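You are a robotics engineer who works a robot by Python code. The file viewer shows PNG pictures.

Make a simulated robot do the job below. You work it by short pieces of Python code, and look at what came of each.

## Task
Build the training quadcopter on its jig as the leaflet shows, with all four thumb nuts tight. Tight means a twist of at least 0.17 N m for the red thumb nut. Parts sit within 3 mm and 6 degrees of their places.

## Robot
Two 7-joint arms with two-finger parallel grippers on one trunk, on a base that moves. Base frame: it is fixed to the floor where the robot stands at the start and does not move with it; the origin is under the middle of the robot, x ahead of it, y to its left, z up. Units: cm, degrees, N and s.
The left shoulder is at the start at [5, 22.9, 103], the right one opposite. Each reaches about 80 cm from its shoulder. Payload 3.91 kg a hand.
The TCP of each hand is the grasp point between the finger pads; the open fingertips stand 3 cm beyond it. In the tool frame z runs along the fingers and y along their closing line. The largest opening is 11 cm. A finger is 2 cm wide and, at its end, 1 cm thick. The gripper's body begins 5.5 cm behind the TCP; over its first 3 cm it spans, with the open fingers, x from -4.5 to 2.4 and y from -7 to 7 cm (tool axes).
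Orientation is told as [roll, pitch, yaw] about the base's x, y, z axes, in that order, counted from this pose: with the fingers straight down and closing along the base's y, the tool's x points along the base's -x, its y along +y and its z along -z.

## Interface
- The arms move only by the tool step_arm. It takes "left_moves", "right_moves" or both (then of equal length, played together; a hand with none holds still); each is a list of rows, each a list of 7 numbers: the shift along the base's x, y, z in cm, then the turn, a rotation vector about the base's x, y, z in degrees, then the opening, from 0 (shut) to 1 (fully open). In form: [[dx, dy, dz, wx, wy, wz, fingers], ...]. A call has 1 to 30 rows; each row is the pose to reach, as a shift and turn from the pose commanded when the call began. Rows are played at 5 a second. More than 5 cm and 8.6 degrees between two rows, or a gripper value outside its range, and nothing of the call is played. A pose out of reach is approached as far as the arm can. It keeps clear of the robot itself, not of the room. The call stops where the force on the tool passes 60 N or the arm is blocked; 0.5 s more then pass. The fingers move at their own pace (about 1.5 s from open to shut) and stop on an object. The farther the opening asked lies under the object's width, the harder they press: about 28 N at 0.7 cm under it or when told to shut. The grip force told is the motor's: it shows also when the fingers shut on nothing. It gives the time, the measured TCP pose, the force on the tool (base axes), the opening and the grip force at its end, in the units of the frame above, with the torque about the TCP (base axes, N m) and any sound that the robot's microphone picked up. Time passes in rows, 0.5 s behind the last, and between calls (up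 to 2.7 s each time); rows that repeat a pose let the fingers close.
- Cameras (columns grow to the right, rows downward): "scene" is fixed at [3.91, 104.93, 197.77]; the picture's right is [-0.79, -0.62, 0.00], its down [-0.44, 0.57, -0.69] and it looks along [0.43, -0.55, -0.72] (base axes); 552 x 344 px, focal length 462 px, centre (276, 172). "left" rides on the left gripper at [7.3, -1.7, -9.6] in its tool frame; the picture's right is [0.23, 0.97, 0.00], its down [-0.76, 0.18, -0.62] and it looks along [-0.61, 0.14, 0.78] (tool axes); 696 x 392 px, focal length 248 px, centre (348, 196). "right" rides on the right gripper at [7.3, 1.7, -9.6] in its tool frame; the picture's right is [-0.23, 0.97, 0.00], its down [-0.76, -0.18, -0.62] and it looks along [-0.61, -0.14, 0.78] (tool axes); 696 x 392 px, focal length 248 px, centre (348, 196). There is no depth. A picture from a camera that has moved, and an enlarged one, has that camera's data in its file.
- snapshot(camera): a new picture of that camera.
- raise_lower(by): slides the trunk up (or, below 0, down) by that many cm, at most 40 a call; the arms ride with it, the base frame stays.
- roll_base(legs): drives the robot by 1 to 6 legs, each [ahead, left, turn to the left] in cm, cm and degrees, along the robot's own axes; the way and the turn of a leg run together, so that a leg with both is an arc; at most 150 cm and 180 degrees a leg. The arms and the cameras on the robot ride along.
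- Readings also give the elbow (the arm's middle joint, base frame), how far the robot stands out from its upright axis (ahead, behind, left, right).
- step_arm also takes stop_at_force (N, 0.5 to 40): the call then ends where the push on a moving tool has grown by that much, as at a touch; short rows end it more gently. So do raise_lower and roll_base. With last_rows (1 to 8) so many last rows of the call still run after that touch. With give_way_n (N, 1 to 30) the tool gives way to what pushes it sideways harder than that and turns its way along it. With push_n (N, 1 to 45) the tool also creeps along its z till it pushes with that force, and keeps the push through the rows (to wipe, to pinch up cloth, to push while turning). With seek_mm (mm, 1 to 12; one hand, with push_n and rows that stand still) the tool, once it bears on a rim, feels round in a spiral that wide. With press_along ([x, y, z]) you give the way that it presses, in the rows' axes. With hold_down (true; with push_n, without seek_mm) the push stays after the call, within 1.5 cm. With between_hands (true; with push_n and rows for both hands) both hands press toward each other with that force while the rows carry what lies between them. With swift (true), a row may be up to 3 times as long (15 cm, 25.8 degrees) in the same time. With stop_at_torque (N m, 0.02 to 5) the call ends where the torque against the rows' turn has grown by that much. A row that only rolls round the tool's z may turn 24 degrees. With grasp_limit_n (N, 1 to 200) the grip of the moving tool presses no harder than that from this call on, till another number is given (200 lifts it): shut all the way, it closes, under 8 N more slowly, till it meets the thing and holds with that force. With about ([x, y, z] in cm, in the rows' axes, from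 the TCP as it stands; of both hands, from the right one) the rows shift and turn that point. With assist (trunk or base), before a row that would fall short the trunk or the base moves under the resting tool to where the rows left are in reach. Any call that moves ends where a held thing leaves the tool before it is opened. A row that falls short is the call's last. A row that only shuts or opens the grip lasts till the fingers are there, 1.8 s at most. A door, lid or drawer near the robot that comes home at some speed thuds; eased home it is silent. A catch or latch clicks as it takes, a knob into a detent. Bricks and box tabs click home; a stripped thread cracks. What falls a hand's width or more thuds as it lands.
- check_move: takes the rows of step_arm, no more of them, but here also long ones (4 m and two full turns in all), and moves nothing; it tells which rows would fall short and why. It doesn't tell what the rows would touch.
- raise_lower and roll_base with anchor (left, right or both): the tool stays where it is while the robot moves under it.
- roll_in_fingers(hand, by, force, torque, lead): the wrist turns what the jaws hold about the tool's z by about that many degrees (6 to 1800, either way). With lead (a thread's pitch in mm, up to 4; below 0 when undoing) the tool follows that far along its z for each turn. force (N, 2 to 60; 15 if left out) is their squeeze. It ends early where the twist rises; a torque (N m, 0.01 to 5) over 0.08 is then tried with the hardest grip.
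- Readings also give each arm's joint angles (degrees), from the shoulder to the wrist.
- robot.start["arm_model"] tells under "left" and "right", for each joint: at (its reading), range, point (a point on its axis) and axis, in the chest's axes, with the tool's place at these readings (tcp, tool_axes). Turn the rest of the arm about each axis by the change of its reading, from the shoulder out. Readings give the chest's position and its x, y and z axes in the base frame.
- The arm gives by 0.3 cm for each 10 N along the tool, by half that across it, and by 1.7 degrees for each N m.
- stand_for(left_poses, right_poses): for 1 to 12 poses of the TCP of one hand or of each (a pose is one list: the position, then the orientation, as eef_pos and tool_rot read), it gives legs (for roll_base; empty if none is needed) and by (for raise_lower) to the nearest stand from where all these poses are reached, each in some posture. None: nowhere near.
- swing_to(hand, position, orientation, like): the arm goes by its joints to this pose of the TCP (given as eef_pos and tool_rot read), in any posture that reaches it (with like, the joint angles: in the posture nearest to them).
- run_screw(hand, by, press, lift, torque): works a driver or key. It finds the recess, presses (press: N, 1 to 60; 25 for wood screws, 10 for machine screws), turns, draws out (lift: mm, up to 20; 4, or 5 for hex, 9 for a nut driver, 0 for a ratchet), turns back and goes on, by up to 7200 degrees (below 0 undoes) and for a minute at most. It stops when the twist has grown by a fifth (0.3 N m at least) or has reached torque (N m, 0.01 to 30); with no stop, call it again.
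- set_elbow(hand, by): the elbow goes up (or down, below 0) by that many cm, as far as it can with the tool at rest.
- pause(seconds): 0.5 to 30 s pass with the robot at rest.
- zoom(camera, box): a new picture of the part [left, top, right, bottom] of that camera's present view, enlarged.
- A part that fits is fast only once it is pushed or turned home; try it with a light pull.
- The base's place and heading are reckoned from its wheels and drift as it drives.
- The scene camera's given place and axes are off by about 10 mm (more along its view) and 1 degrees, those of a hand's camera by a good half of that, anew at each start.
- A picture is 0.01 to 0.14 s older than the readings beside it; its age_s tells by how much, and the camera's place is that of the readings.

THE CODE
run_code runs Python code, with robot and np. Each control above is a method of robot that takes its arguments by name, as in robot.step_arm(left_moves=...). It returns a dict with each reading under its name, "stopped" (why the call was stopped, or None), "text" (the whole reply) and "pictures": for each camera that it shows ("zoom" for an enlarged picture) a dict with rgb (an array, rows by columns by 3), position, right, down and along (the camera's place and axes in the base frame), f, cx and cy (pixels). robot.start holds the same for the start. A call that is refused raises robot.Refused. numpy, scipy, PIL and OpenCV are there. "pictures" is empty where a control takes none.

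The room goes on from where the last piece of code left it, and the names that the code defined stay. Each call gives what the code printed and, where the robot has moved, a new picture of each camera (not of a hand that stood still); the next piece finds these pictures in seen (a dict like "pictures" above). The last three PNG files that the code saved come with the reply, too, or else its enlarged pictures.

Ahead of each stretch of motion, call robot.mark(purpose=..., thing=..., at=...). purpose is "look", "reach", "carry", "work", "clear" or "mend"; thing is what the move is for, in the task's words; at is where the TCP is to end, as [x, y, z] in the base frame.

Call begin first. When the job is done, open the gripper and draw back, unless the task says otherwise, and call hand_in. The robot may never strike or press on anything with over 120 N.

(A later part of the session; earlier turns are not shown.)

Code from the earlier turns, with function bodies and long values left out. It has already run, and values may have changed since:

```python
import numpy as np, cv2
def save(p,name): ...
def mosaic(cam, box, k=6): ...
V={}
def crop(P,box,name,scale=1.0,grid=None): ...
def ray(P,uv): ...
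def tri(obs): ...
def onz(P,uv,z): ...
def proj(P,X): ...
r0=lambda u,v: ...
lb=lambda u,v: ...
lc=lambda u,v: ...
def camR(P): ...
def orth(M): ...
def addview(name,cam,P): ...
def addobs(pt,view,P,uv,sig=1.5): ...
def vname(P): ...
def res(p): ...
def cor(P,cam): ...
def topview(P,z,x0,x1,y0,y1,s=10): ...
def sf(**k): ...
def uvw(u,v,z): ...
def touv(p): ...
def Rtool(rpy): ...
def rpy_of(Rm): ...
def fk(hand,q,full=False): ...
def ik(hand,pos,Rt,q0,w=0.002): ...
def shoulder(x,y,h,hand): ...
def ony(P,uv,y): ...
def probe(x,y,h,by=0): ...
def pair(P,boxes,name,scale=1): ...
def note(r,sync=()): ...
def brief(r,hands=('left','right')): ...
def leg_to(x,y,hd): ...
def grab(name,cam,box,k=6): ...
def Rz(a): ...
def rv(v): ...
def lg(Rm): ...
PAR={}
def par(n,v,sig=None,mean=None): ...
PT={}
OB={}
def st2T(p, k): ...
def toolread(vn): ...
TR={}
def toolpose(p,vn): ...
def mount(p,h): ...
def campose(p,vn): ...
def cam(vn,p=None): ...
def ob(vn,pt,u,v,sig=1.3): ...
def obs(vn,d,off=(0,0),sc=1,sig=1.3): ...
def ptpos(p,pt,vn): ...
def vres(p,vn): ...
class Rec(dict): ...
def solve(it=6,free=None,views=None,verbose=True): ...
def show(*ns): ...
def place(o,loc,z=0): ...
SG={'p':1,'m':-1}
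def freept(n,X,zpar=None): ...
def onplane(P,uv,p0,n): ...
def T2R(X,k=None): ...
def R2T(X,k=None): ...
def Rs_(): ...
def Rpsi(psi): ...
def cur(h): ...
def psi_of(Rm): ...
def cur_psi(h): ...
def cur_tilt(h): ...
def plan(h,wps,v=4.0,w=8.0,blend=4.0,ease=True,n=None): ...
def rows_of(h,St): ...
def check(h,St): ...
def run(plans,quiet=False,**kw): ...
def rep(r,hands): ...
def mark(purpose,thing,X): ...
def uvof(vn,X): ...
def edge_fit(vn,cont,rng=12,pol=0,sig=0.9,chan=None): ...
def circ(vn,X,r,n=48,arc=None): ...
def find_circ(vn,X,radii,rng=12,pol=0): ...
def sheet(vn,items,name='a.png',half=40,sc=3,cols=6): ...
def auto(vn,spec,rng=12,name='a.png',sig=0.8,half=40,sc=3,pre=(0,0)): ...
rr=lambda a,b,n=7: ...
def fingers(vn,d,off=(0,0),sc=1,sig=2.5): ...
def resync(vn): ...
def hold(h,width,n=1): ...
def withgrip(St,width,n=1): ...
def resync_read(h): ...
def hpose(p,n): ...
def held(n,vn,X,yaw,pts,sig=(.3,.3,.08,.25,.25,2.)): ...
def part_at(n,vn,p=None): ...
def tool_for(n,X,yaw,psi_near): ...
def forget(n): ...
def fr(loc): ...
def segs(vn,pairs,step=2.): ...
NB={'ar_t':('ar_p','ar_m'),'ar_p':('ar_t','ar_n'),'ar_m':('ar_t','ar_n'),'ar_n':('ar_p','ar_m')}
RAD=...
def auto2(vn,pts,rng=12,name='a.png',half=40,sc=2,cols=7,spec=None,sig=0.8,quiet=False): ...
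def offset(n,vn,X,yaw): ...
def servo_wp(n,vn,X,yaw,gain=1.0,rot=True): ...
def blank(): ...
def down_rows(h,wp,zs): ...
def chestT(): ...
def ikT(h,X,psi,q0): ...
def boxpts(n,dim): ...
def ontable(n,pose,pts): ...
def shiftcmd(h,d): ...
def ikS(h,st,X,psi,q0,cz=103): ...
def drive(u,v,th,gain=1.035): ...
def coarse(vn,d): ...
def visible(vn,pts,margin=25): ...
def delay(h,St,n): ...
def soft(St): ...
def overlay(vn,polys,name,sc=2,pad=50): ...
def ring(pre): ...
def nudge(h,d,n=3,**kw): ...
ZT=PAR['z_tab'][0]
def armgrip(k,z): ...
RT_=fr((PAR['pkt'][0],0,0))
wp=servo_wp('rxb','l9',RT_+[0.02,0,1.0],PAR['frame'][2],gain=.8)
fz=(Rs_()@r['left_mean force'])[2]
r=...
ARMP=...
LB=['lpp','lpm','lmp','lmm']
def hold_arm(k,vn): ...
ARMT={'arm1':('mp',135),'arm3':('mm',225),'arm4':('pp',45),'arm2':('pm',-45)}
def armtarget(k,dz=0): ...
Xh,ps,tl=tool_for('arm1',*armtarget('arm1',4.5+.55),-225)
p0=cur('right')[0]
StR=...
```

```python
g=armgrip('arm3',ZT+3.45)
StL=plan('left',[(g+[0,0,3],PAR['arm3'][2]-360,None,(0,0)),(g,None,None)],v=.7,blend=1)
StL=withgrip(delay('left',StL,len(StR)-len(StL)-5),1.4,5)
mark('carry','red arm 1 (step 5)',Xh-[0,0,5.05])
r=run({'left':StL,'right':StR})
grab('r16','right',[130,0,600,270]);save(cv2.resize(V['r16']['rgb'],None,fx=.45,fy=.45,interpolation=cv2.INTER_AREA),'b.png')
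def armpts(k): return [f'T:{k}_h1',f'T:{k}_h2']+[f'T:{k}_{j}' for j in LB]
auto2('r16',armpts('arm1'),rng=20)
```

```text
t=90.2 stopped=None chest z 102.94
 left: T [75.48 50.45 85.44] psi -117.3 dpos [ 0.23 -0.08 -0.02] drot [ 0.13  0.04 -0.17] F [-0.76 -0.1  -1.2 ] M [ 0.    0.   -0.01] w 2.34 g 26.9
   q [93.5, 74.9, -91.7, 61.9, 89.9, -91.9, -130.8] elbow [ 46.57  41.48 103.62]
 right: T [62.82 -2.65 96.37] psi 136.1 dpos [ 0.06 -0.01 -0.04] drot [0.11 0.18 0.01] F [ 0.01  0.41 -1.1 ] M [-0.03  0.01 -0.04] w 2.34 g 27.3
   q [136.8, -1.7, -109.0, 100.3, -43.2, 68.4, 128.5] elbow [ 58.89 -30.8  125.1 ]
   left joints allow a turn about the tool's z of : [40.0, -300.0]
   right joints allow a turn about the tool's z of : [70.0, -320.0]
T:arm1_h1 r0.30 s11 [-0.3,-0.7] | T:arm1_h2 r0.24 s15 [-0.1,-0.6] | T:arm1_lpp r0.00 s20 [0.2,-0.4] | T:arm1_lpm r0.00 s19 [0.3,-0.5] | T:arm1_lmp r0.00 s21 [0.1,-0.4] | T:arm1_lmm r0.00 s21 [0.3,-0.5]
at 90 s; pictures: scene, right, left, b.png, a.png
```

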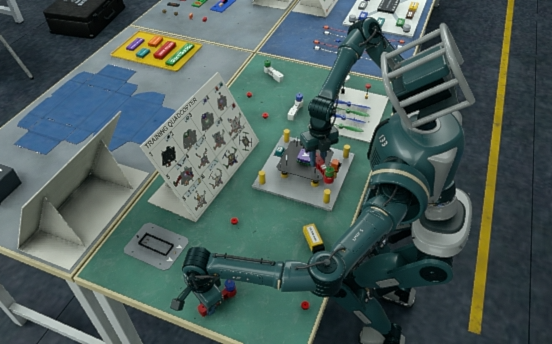

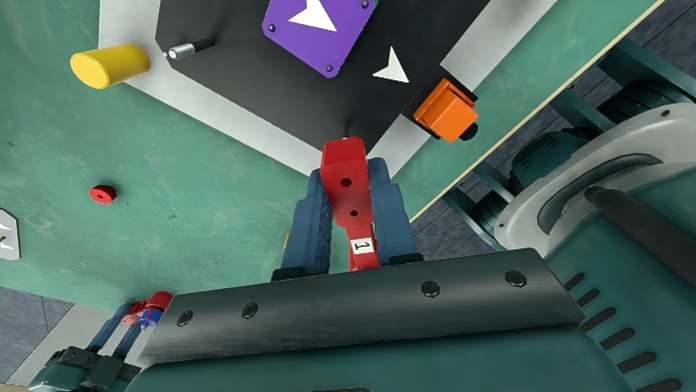

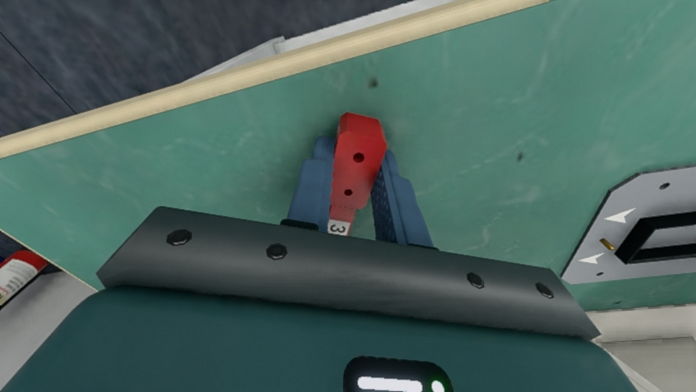

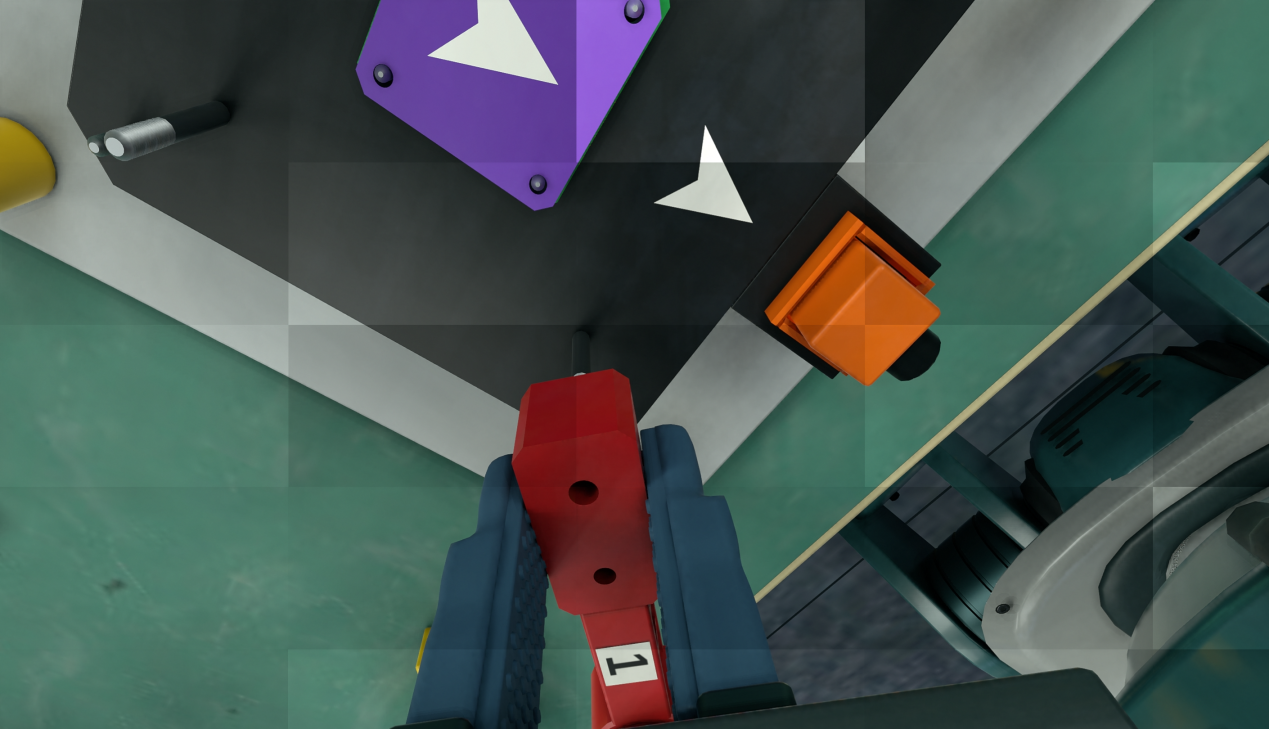

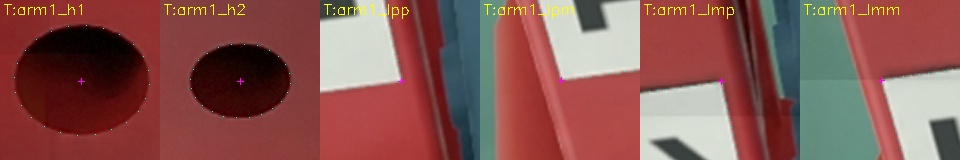

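```python
auto2('r16',['ar_t','ar_p','ar_m','ar_n','stud_pp','pin_pp','cu_pp','cv_pp','nutB'],rng=20,cols=9)
solve(5);d,a=offset('arm1','r16',*armtarget('arm1'));print(toolpose(PAR,'r16')[0]-cur('right')[0]);show('v_r16','frame','stud','pin')
```

```text
ar_t r0.00 s26 [-2.0,-2.2] | ar_p r0.00 s25 [-2.8,-1.8] | ar_m r0.00 s26 [-2.8,-2.6] | ar_n r0.00 s25 [-2.8,-1.8] | stud_pp r0.15 s18 [-6.3,0.9] | pin_pp r0.10 s17 [-4.6,1.6] | cu_pp r0.00 s14 [-5.0,0.4] | cv_pp r0.00 s15 [-4.5,0.6] | nutB outside
l11 6 rms 0.10 []
r15 6 rms 0.26 []
r16 14 rms 0.28 []
arm1 minus target: [-0.03 -0.01  4.96] rot [ 0.06  0.24 -0.09]
[-0.03 -0.01 -0.09]
v_r16 [-0.021, -0.009, -0.017, 0.009, 0.03, -0.095] +- [0.024, 0.022, 0.018, 0.066, 0.059, 0.043]
frame [68.576, -8.401, 0.331] +- [0.05, 0.053, 0.07]
stud [5.001, 4.498] +- [0.004, 0.007]
pin [6.601, 1.597] +- [0.005, 0.006]
at 90 s; pictures: a.png
```

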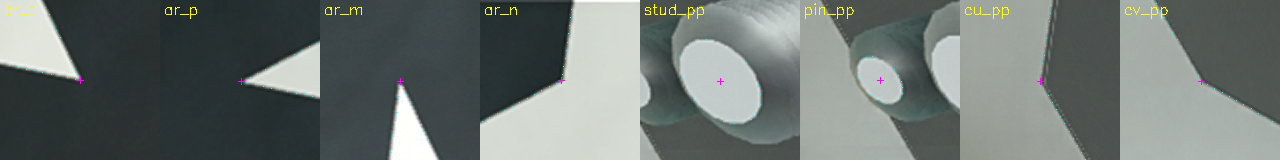

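```python
def feed_arm(k,vn,h,gain=.6):
    X,y=armtarget(k,4.85);wp=servo_wp(k,vn,X,y,gain=gain)
    return run({h:down_rows(h,wp,[0,.2,.4,.6,.9,1.35,1.8,2.25,2.7,3.05,3.3,3.55,3.9,4.3,4.6,4.8,4.92,5.02])},stop_at_force=8)
r=feed_arm('arm1','r16','right')
grab('r17','right',[130,0,600,270]);save(cv2.resize(V['r17']['rgb'],None,fx=.35,fy=.35,interpolation=cv2.INTER_AREA),'b.png')
auto2('r17',visible('r17',['ar_t','ar_p','ar_m','ar_n','stud_pp','pin_pp','cu_pp','cv_pp'])+armpts('arm1')[1:],rng=20,name=None)
solve(5);d,a=offset('arm1','r17',*armtarget('arm1'))
```

```text
t=94.1 stopped=None chest z 102.95
 right: T [62.81 -2.66 91.34] psi 136.1 dpos [ 0.03 -0.02  0.07] drot [ 0.21  0.25 -0.05] F [-0.94  0.37  5.  ] M [-0.07 -0.09  0.  ] w 2.34 g 27.1
   q [133.6, -4.2, -113.2, 103.4, -47.3, 61.2, 130.9] elbow [ 60.26 -29.39 123.44]
   right joints allow a turn about the tool's z of : [70.0, -320.0]
ar_t r0.00 s26 [0.8,-2.2] | ar_p r0.00 s26 [0.6,-1.7] | ar_m r0.00 s26 [0.6,-1.7] | ar_n r0.00 s26 [0.8,-1.7] | T:arm1_h2 r0.24 s15 [-0.1,-0.3] | T:arm1_lpp r0.00 s20 [0.1,-0.2] | T:arm1_lpm r0.00 s19 [0.2,-0.3] | T:arm1_lmp r0.00 s21 [0.1,-0.2] | T:arm1_lmm r0.00 s21 [0.2,-0.3]
r15 6 rms 0.33 []
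r16 14 rms 0.25 []
r17 9 rms 0.20 []
arm1 minus target: [-0.01 -0.    0.  ] rot [0.11 0.13 0.03]
at 94 s; pictures: scene, right, b.png
```

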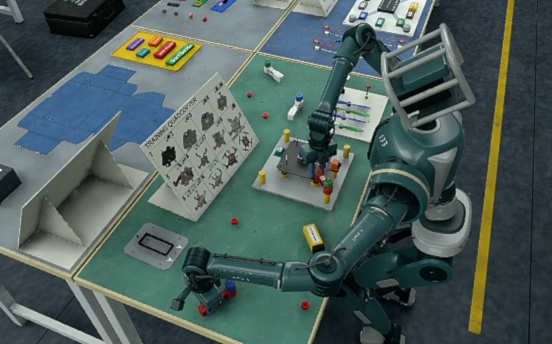

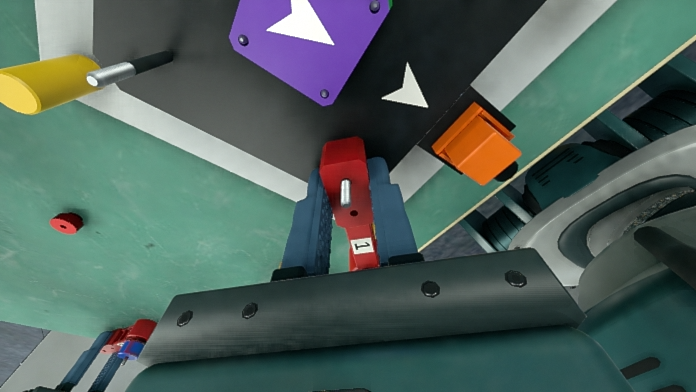

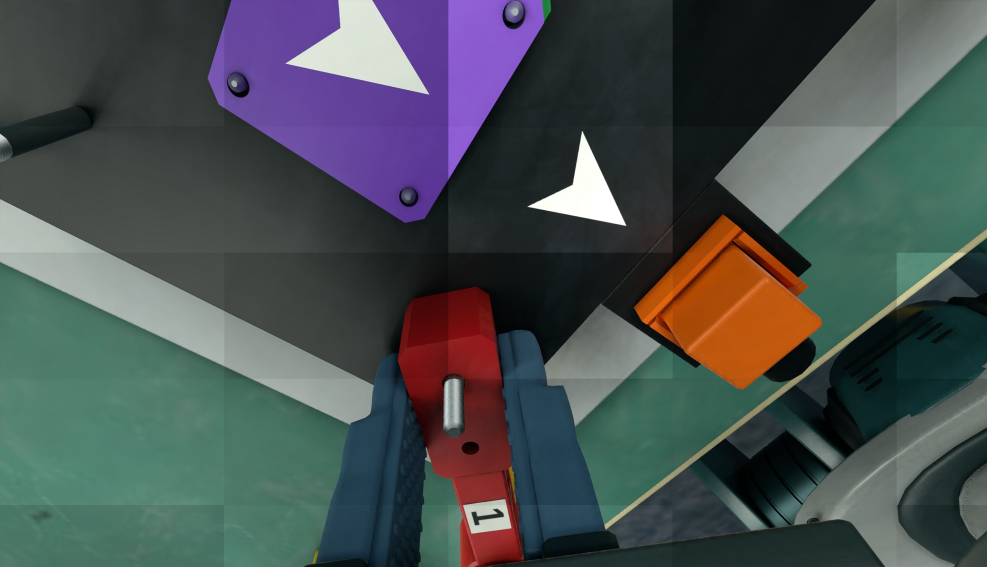

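```python
grab('l12','left',[280,90,420,250]);hold_arm('arm3','l12')
p0=cur('right')[0];mark('clear','red arm 1 (step 5)',p0+[0,0,7])
r=run({'right':hold('right',3.5,1)},quiet=True)
g4=armgrip('arm4',92)
StR=plan('right',[(p0+[0,0,7.5],None,None,(0,0)),([74,-22,99.5],-160,None),(g4+[0,0,5],PAR['arm4'][2]-360,4.2),(g4,None,None)],v=3.6,blend=3.5)
print(len(StR),check('right',StR))
Xh,ps,tl=tool_for('arm3',*armtarget('arm3',4.5+.55),-135);p0=cur('left')[0]
StL=soft(plan('left',[(p0+[0,-2,13],None,None),([69,10,100],None,None),(Xh+[0,0,3.3],ps,None,tl),(Xh,None,None)],v=3.3,blend=4))
print(len(StL),Xh,ps,tl)
mark('carry','red arm 3 (step 5)',Xh-[0,0,5.05])
r=run({'left':StL,'right':StR})
grab('l13','left',[100,0,600,250]);save(cv2.resize(V['l13']['rgb'],None,fx=.35,fy=.35,interpolation=cv2.INTER_AREA),'b.png')
auto2('l13',visible('l13',['ar_t','ar_p','ar_m','ar_n','stud_pm','pin_pm','cu_pm','cv_pm'])+armpts('arm3')[:2],rng=20,cols=10)
solve(5);d,a=offset('arm3','l13',*armtarget('arm3'));print(toolpose(PAR,'l13')[0]-cur('left')[0])
```

```text
T:arm3_h1 r0.30 s10 [11.0,-1.7] | T:arm3_h2 r0.24 s13 [9.2,-1.7]
T:arm3_h1 r0.30 s10 [-0.0,-0.0] | T:arm3_h2 r0.24 s13 [-0.0,-0.0] | T:arm3_lpp r0.00 s6 [2.2,-8.0] | T:arm3_lpm r0.00 s3 [8.0,-6.6] | T:arm3_lmp r0.00 s15 [-0.3,0.1] | T:arm3_lmm r0.00 s14 [-0.0,0.1]
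r16 14 rms 0.30 []
r17 9 rms 0.31 []
l12 6 rms 3.10 [('T:arm3_lpp', [-0.6, 5.4]), ('T:arm3_lpm', [-7.3, 4.1])]
h_arm3 [0.017, 0.086, 0.021, -0.013, 0.362, -0.063] +- [0.028, 0.016, 0.041, 0.233, 0.2, 0.114]
[ 1.17 -0.02  0.91] [   0.38    0.21 -117.03]
22 every row is in reach
27 [ 62.8  -14.28  96.57] -134.91145020996376 [-0.08  0.11]
t=100.8 stopped=None chest z 103.03
 left: T [ 62.91 -14.21  96.45] psi -134.8 dpos [ 0.12  0.06 -0.12] drot [ 0.15 -0.04  0.14] F [-0.18  0.47 -1.6 ] M [-0.01  0.01 -0.03] w 2.34 g 26.9
   q [109.6, 9.9, -84.2, 108.3, 111.4, -92.4, -35.4] elbow [ 65.75  15.67 113.66]
 right: T [ 83.56 -35.03  91.93] psi -89.4 dpos [ 0.02  0.17 -0.07] drot [-0.2  -0.   -0.01] F [ 0.14  0.48 -0.4 ] M [-0.   -0.05  0.  ] w 4.25 g 0.0
   q [109.8, 43.9, -104.8, 87.3, -75.9, 90.0, -48.5] elbow [ 59.84 -53.69 110.78]
   left joints allow a turn about the tool's z of : [140.0, -240.0]
   right joints allow a turn about the tool's z of : [230.0, -120.0]
ar_t r0.00 s24 [5.5,-4.0] | ar_p r0.00 s23 [5.6,-5.6] | ar_m r0.00 s23 [6.4,-4.8] | ar_n r0.00 s23 [5.7,-5.0] | stud_pm r0.15 s10 [16.2,-13.6] | pin_pm r0.10 s6 [13.7,-12.1] | cu_pm r0.00 s13 [13.5,-13.2] | cv_pm r0.00 s16 [12.0,-10.5] | T:arm3_h1 r0.30 s9 [0.8,-0.6] | T:arm3_h2 r0.24 s14 [-0.5,0.6]
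r17 9 rms 0.31 []
l12 6 rms 3.13 [('T:arm3_lpp', [-0.8, 5.4]), ('T:arm3_lpm', [-7.5, 4.1])]
l13 10 rms 0.37 []
arm3 minus target: [-0.03  0.03  5.  ] rot [ 0.18 -0.05 -0.03]
[-0.01  0.02 -0.07]
at 101 s; pictures: scene, right, left, b.png, a.png
```

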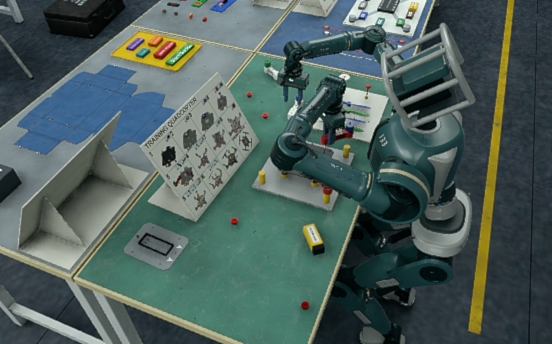

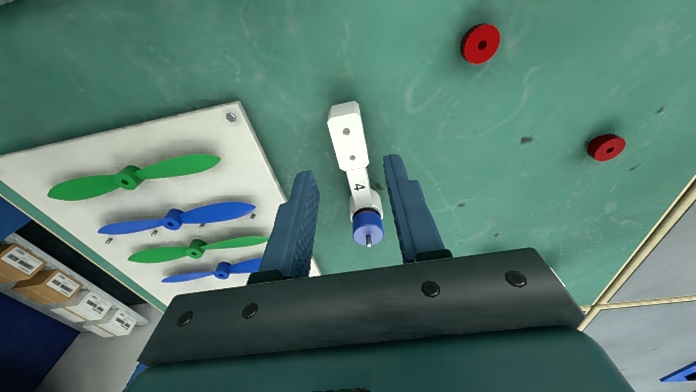

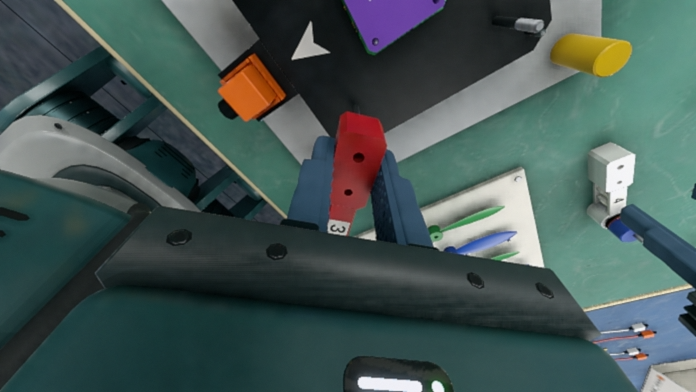

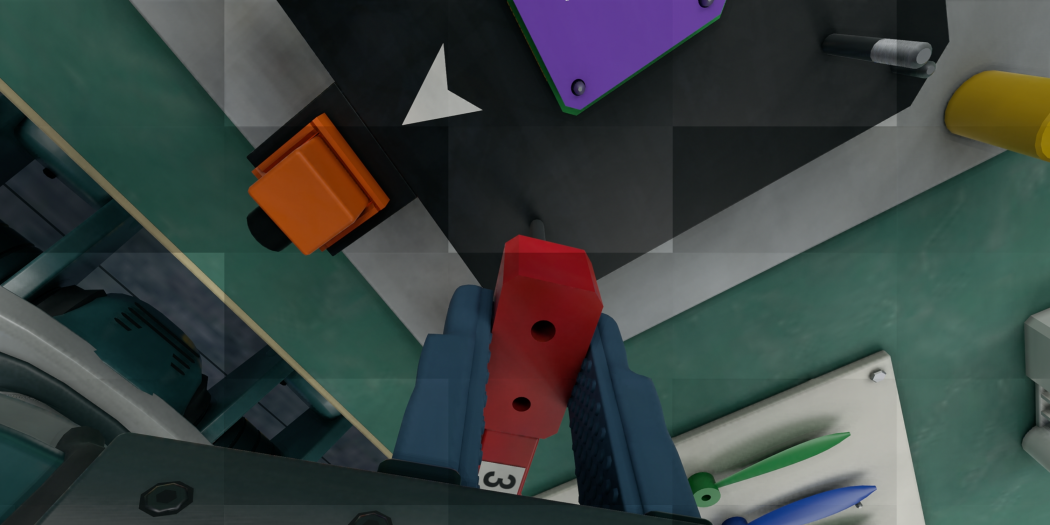

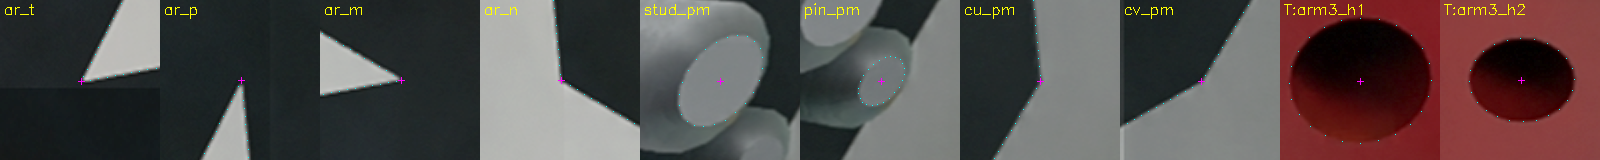

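```python
OB['l12'].pop('T:arm3_lpp');OB['l12'].pop('T:arm3_lpm')
grab('r18','right',[30,20,640,290])
auto2('r18',['arm4h1','arm4h2','arm4shaft','nutC','nutD','prop1','prop2','prop3','prop4'],rng=20,cols=9)
solve(5);d,a=offset('arm3','l13',*armtarget('arm3'));show('arm4')
r=feed_arm('arm3','l13','left')
grab('l14','left',[200,0,460,240])
auto2('l14',visible('l14',['ar_t','ar_p','ar_m','ar_n'])+['T:arm3_h2','T:arm3_lmp','T:arm3_lmm'],rng=20,name='b.png')
solve(5);d,a=offset('arm3','l14',*armtarget('arm3'))
```

```text
arm4h1 r0.30 s10 [-2.1,-2.7] | arm4h2 r0.24 s13 [-2.2,-2.8] | arm4shaft r0.15 s17 [-2.7,-2.0] | nutC r0.29 s9 [-5.0,-0.2] | nutD r0.29 s13 [-6.7,-0.5] | prop1 r0.28 s11 [4.0,-4.3] | prop2 r0.28 s13 [2.5,-5.3] | prop3 r0.28 s15 [-0.7,-5.3] | prop4 r0.28 s14 [0.8,-3.5]
l12 4 rms 0.10 []
l13 10 rms 0.24 []
r18 9 rms 0.24 []
arm3 minus target: [-0.02  0.04  5.  ] rot [-0.08  0.23 -0.25]
arm4 [83.53, -34.077, 270.635] +- [0.063, 0.064, 0.107]
t=104.8 stopped=None chest z 103.04
 left: T [ 62.8  -14.34  91.56] psi -134.8 dpos [-0.   -0.04  0.17] drot [ 0.17  0.03 -0.01] F [-0.65  0.29  2.3 ] M [ 0.07 -0.04  0.02] w 2.34 g 27.3
   q [104.8, 9.6, -88.7, 111.4, 104.9, -88.3, -33.5] elbow [ 67.12  15.39 110.78]
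   left joints allow a turn about the tool's z of : [140.0, -240.0]
ar_t r0.00 s21 [-0.1,5.6] | ar_p r0.00 s23 [-0.3,6.8] | ar_m r0.00 s23 [-0.7,5.9] | ar_n r0.00 s24 [-0.4,6.4] | T:arm3_h2 r0.24 s14 [0.1,0.1] | T:arm3_lmp r0.00 s17 [-0.1,-0.0] | T:arm3_lmm r0.00 s16 [-0.0,-0.0]
l13 10 rms 0.24 []
r18 9 rms 0.24 []
l14 7 rms 0.10 []
arm3 minus target: [-0.02 -0.05  0.01] rot [-0.01  0.11 -0.07]
at 105 s; pictures: scene, left, a.png, b.png
```

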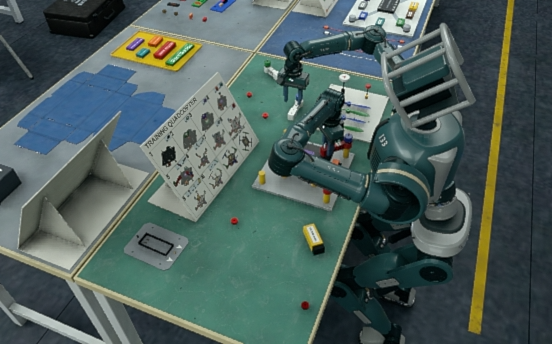

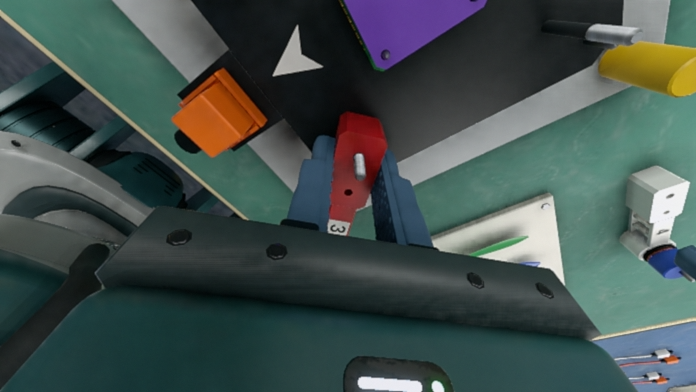

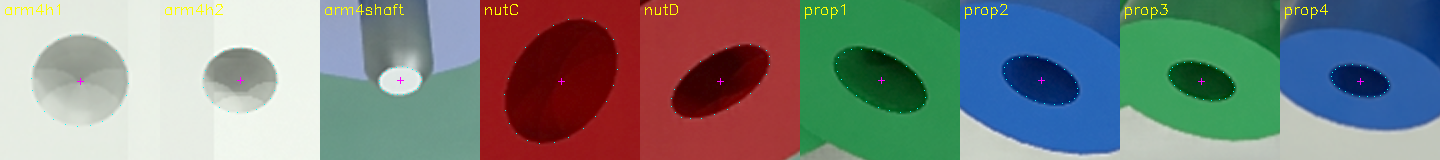

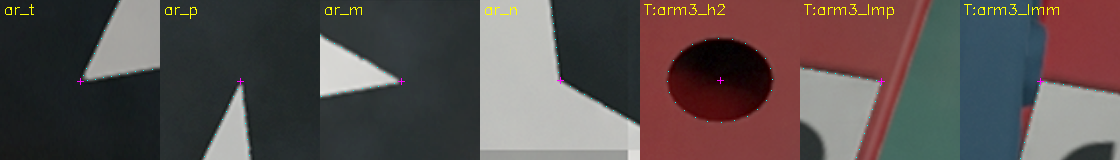

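```python
p0=cur('left')[0];mark('clear','red arm 3 (step 5)',[70,22,101])
r=run({'left':hold('left',3.5,1)},quiet=True)
StL=plan('left',[(p0+[0,0,8.5],None,None,(0,0)),([70,22,101],25,6.2)],v=3.4,w=8.2,blend=3.5)
g=armgrip('arm4',ZT+3.45)
StR=plan('right',[(g+[0,0,3],PAR['arm4'][2]-360,None,(0,0)),(g,None,None)],v=.7,blend=1)
StR=withgrip(StR,1.4,5);StR=delay('right',StR,max(0,len(StL)-len(StR)))
print(len(StL),check('left',StL))
mark('reach','white arm 4 (step 6)',g)
r=run({'left':StL,'right':StR})
grab('r19','right',[290,120,410,250])
held('arm4','r19',np.r_[PAR['arm4'][:2],PAR['z_arm']],PAR['arm4'][2],ARMP,(.3,.3,.06,.25,.25,2))
auto2('r19',armpts('arm4')[:2],rng=25);solve(4);show('h_arm4');print(hpose(PAR,'arm4')[0],lg(part_at('arm4','r19')[1]))
Xh,ps,tl=tool_for('arm4',*armtarget('arm4',4.5+.55),45);p0=cur('right')[0]
StR=soft(plan('right',[(p0+[0,0,12.5],None,None),([76,-16,99],0,None),(Xh+[0,0,2.2],ps,None,tl),(Xh,None,None)],v=3.3,w=8.2,blend=4))
print(len(StR),Xh,ps,tl,check('right',StR))
```

```text
24 every row is in reach
t=110.8 stopped=None chest z 103.07
 left: T [ 70.13  22.05 100.85] psi 24.8 dpos [ 0.13  0.05 -0.15] drot [ 0.27  0.13 -0.17] F [ 0.36 -0.93  0.4 ] M [0.01 0.02 0.  ] w 6.17 g 0.1
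   q [127.0, 67.6, -102.4, 109.3, 110.7, -106.1, 67.4] elbow [ 47.65  40.21 111.01]
 right: T [ 83.54 -35.27  85.41] psi -89.4 dpos [-0.   -0.06 -0.05] drot [-0.2   0.1  -0.01] F [ 0.58 -0.16 -0.3 ] M [-0.02  0.01  0.01] w 2.33 g 28.0
   q [103.2, 44.7, -106.8, 88.9, -80.5, 82.9, -47.9] elbow [ 60.58 -53.92 107.84]
   left joints allow a turn about the tool's z of : [240.0, -100.0]
   right joints allow a turn about the tool's z of : [220.0, -120.0]
T:arm4_h1 r0.30 s10 [5.7,-3.6] | T:arm4_h2 r0.24 s13 [3.2,-3.2]
r18 9 rms 0.24 []
l14 7 rms 0.10 []
r19 2 rms 0.11 []
h_arm4 [0.018, 0.055, 0.013, -0.0, 0.036, 0.477] +- [0.037, 0.013, 0.048, 0.25, 0.227, 0.269]
[1.25 0.01 0.79] [  0.03   0.03 -89.84]
23 [74.43 -2.49 96.44] 45.78079633293687 [ 0.07 -0.15] every row is in reach
at 111 s; pictures: scene, right, left, a.png
```

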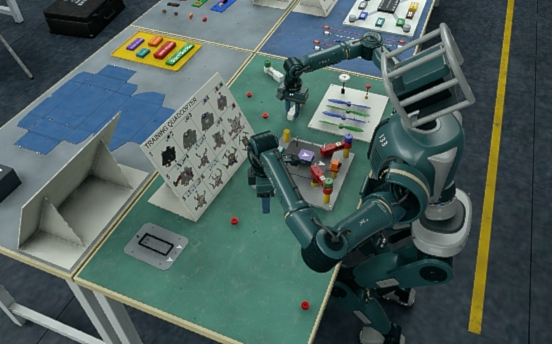

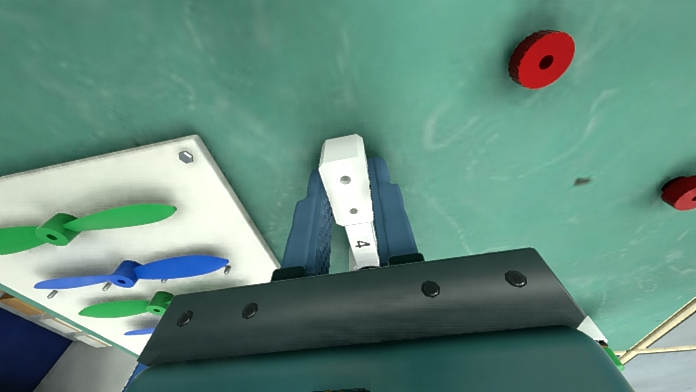

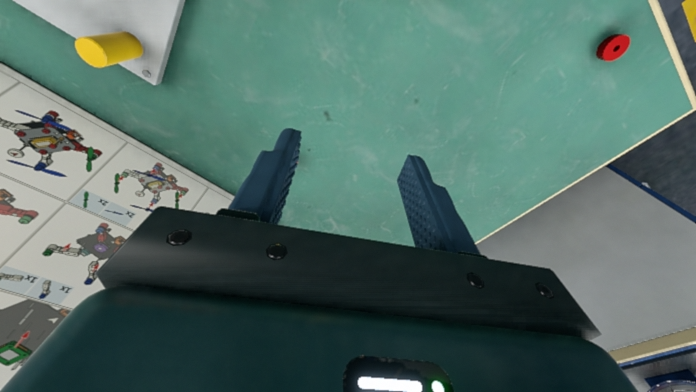

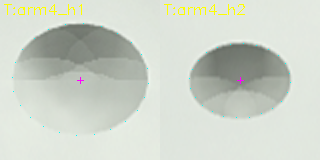

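```python
mark('carry','white arm 4 (step 6)',Xh-[0,0,5.05])
r=run({'right':StR})
grab('r20','right',[100,0,600,250]);save(cv2.resize(V['r20']['rgb'],None,fx=.35,fy=.35,interpolation=cv2.INTER_AREA),'b.png')
auto2('r20',visible('r20',['ar_t','ar_p','ar_m','ar_n','stud_pm','pin_pm','stud_mp','stk_pp','stk_pm','stk_mp','cu_pm','cv_pm','pktt_mm','pktt_pm','pktt_pp','pktt_mp'])+armpts('arm4')[:2],rng=14,cols=8)
```

```text
t=115.8 stopped=None chest z 103.15
 right: T [74.3  -2.35 96.38] psi 45.9 dpos [-0.13  0.14 -0.06] drot [ 0.15 -0.2   0.14] F [-0.4   0.42 -0.5 ] M [ 0.02 -0.02 -0.01] w 2.33 g 28.0
   q [106.2, -0.3, -87.5, 77.9, -74.9, 95.3, -146.1] elbow [ 67.17 -31.49 111.97]
   right joints allow a turn about the tool's z of : [350.0, -20.0]
stud_pm r0.15 s14 [-3.8,-3.9] | pin_pm r0.10 s13 [-3.1,-3.5] | stk_pp r0.05 s9 [-0.2,-2.9] | stk_pm r0.05 s10 [-1.2,-4.1] | cu_pm r0.00 s15 [-1.7,-2.1] | cv_pm r0.00 s18 [-2.7,-3.5] | pktt_mm r0.00 s19 [-4.2,-3.5] | pktt_pm r0.00 s9 [-0.2,-13.7] | pktt_pp r0.00 s10 [12.0,-6.5] | pktt_mp r0.00 s17 [7.4,2.8] | T:arm4_h1 r0.30 s16 [0.1,-0.0] | T:arm4_h2 r0.24 s21 [-0.0,-0.1]
at 116 s; pictures: scene, right, b.png, a.png
```

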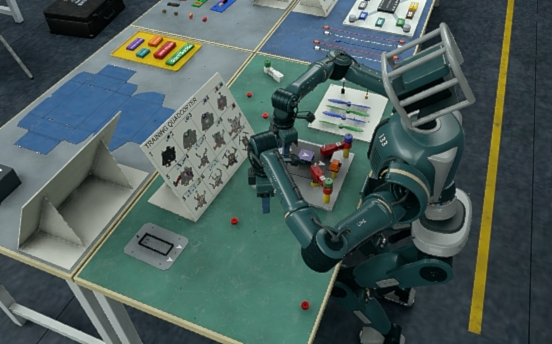

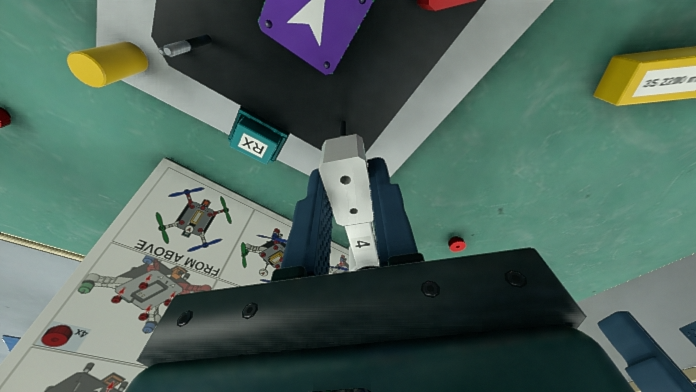

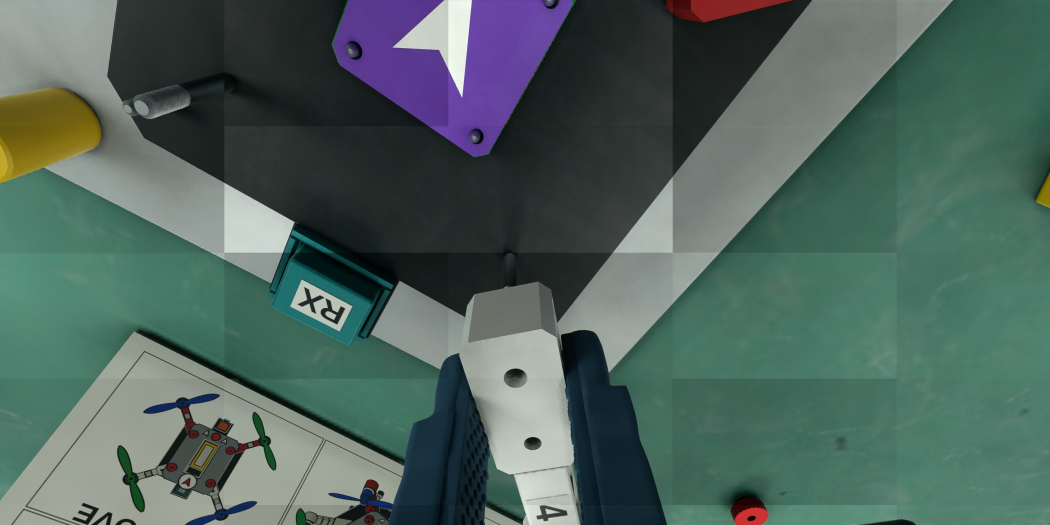

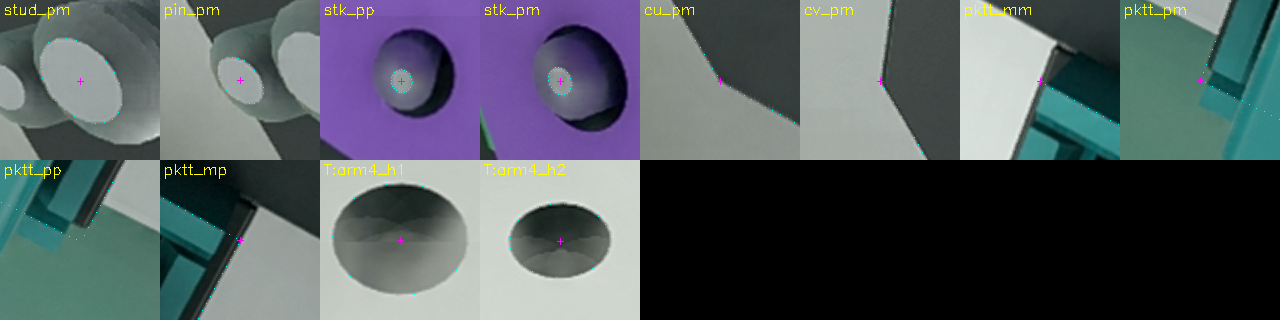

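```python
for k in('pktt_pm','pktt_pp','pktt_mp'): OB['r20'].pop(k)
solve(5);d,a=offset('arm4','r20',*armtarget('arm4'));print(toolpose(PAR,'r20')[0]-cur('right')[0])
Z=mosaic('right',[120,150,330,320]);save(Z['rgb'][::-1,::-1],'b.png')
r=feed_arm('arm4','r20','right')
grab('r21','right',[200,0,460,240])
auto2('r21',visible('r21',['stk_pp','stk_pm','stk_mp','pktt_mm'])+['T:arm4_h2'],rng=12,name='a.png')
solve(5);d,a=offset('arm4','r21',*armtarget('arm4'))
```

```text
l14 7 rms 0.10 []
r19 2 rms 0.10 []
r20 9 rms 0.65 []
arm4 minus target: [-0.12  0.18  4.94] rot [ 0.16 -0.18  0.13]
[-0.13  0.17 -0.1 ]
t=119.8 stopped=None chest z 103.13
 right: T [74.52 -2.6  91.53] psi 45.8 dpos [ 0.01 -0.01  0.21] drot [0.03 0.05 0.12] F [0.64 2.63 4.1 ] M [-0.01 -0.01 -0.01] w 2.33 g 28.1
   q [102.3, 0.7, -91.6, 80.7, -77.6, 90.5, -145.4] elbow [ 67.67 -31.62 109.94]
   right joints allow a turn about the tool's z of : [350.0, -20.0]
stk_pp r0.05 s10 [-10.9,0.3] | stk_pm r0.05 s5 [-5.1,10.2] | pktt_mm r0.00 s13 [4.5,6.6] | T:arm4_h2 r0.24 s20 [0.1,-0.0]
r19 2 rms 0.10 []
r20 9 rms 0.90 [('pktt_mm', [2.8, 1.8])]
r21 4 rms 1.35 [('pktt_mm', [-1.9, -2.6])]
arm4 minus target: [-0.02 -0.13  0.19] rot [-0.13  0.28 -0.39]
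at 120 s; pictures: scene, right, b.png, a.png
```

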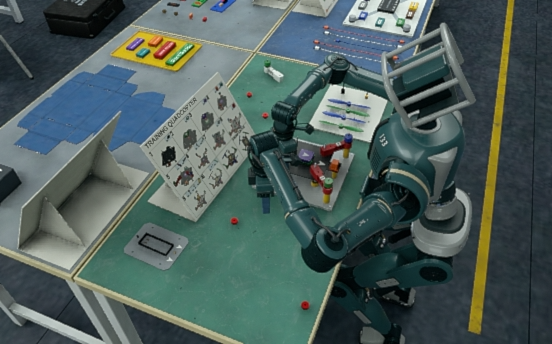

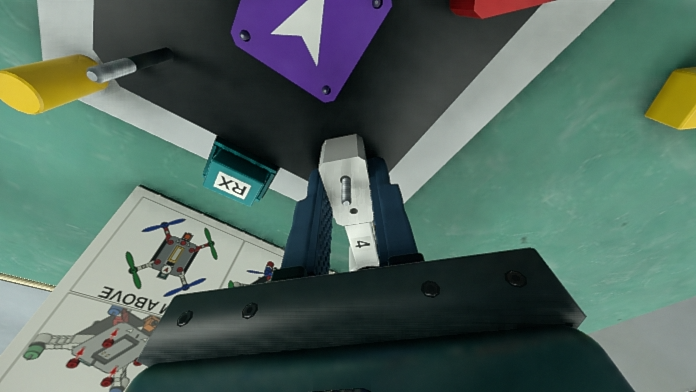

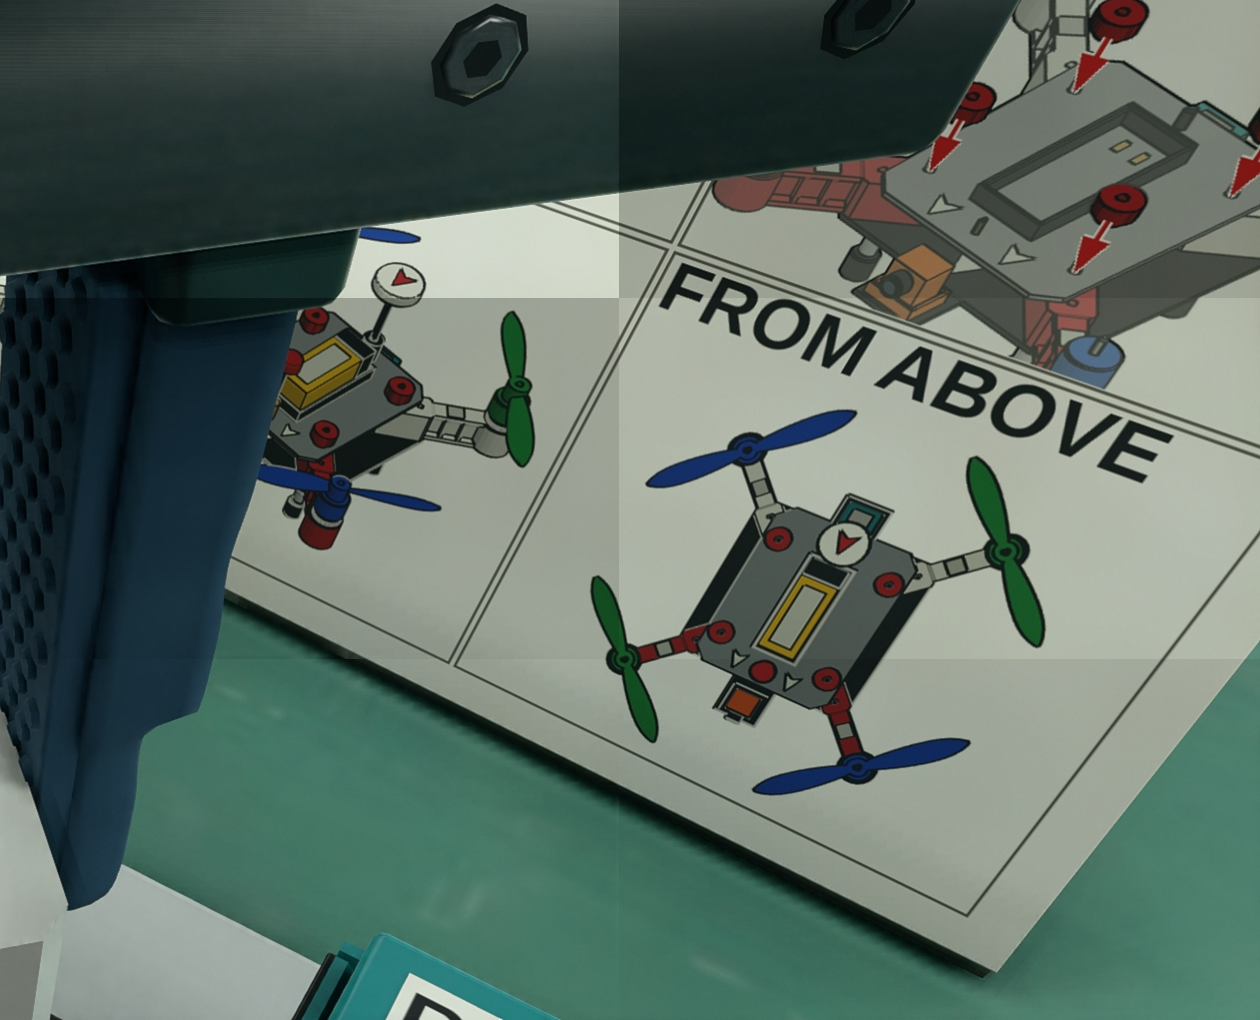

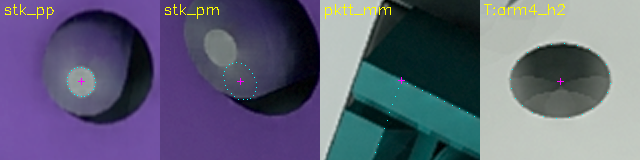

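```python
OB.pop('r21');OB['r20'].pop('pktt_mm');TR.pop('r21');PAR['v_r21'][:]=0;solve(3,verbose=0)
grab('r21','right',[60,0,500,240])
auto2('r21',['stk_pp','stk_pm','stk_mp','stud_pm','cu_pm','T:arm4_h2'],rng=30,name='a.png',half=60,sc=2)
solve(5);d,a=offset('arm4','r21',*armtarget('arm4'));show('v_r21')
```

```text
stk_pp r0.05 s10 [-10.9,0.2] | stk_pm r0.05 s10 [-14.6,-6.5] | stk_mp r0.05 s10 [-7.0,-0.8] | stud_pm r0.15 s13 [-30.6,-11.4] | cu_pm r0.00 s10 [-19.8,-9.3] | T:arm4_h2 r0.24 s19 [0.1,-0.0]
r19 2 rms 0.12 []
r20 8 rms 0.20 []
r21 6 rms 0.47 []
arm4 minus target: [ 0.   -0.06  0.  ] rot [-0.11  0.25  0.36]
v_r21 [-0.066, 0.071, -0.074, -0.041, 0.002, 0.319] +- [0.016, 0.016, 0.017, 0.063, 0.068, 0.038]
at 120 s; pictures: a.png
```

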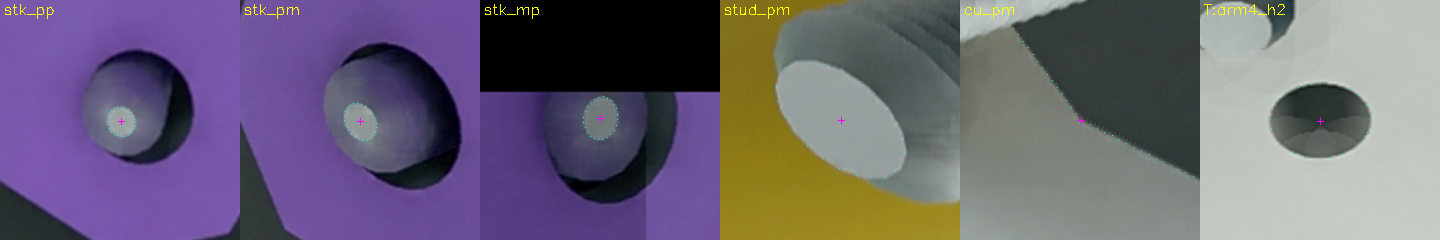

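```python
p0=cur('right')[0];g2=armgrip('arm2',92);mark('clear','white arm 4 (step 6)',[71,-46,101])
r=run({'right':hold('right',3.5,1)},quiet=True)
StR=plan('right',[(p0+[0,0,8.5],None,None,(0,0)),([71,-46,101],-79,4.2)],v=3.5,w=8.2,blend=3.5)
print(len(StR),check('right',StR))
r=run({'right':StR})
mark('reach','white arm 2 (step 6)',g2-[0,0,6.5])
if not r['stopped']: r=drive(26.5,-24,50)
grab('r22','right',[60,0,696,260],3);save(V['r22'],'b.png')
```

```text
20 every row is in reach
t=125.4 stopped=None chest z 103.17
 right: T [ 70.85 -45.81 100.86] psi -78.9 dpos [-0.15  0.19 -0.14] drot [ 0.16 -0.28  0.15] F [ 0.77 -0.22  0.5 ] M [0.03 0.01 0.02] w 4.15 g 0.1
   q [121.0, 70.8, -95.2, 107.4, -72.5, 109.5, -61.4] elbow [ 48.17 -62.13 109.11]
   right joints allow a turn about the tool's z of : [230.0, -110.0]
leg [-10.902414313041868, -9.80953802453725, 47.79213564324789]
t=128.1 stopped=None chest z 103.14
 left: T [ 27.15  26.03 100.8 ] psi 73.2 dpos [-0.01 -0.02 -0.2 ] drot [ 0.03  0.1  -0.25] F [0.05 0.61 0.4 ] M [ 0.01 -0.04  0.02] w 6.17 g 0.1
   q [127.0, 67.7, -102.4, 109.5, 110.6, -106.0, 67.4] elbow [ -1.1   21.31 111.06]
 right: T [ 78.4  -18.21 100.9 ] psi -30.3 dpos [-0.33  0.09 -0.1 ] drot [ 0.09 -0.05  0.27] F [-0.51  0.44 -0.3 ] M [ 0.01 -0.03 -0.01] w 4.15 g 0.0
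   q [121.0, 70.7, -95.2, 107.4, -72.5, 109.5, -61.5] elbow [ 75.74 -46.22 109.19]
chest [ 26.58 -24.2  103.14] 48.98195711895471
at 128 s; pictures: scene, right, left, b.png
```

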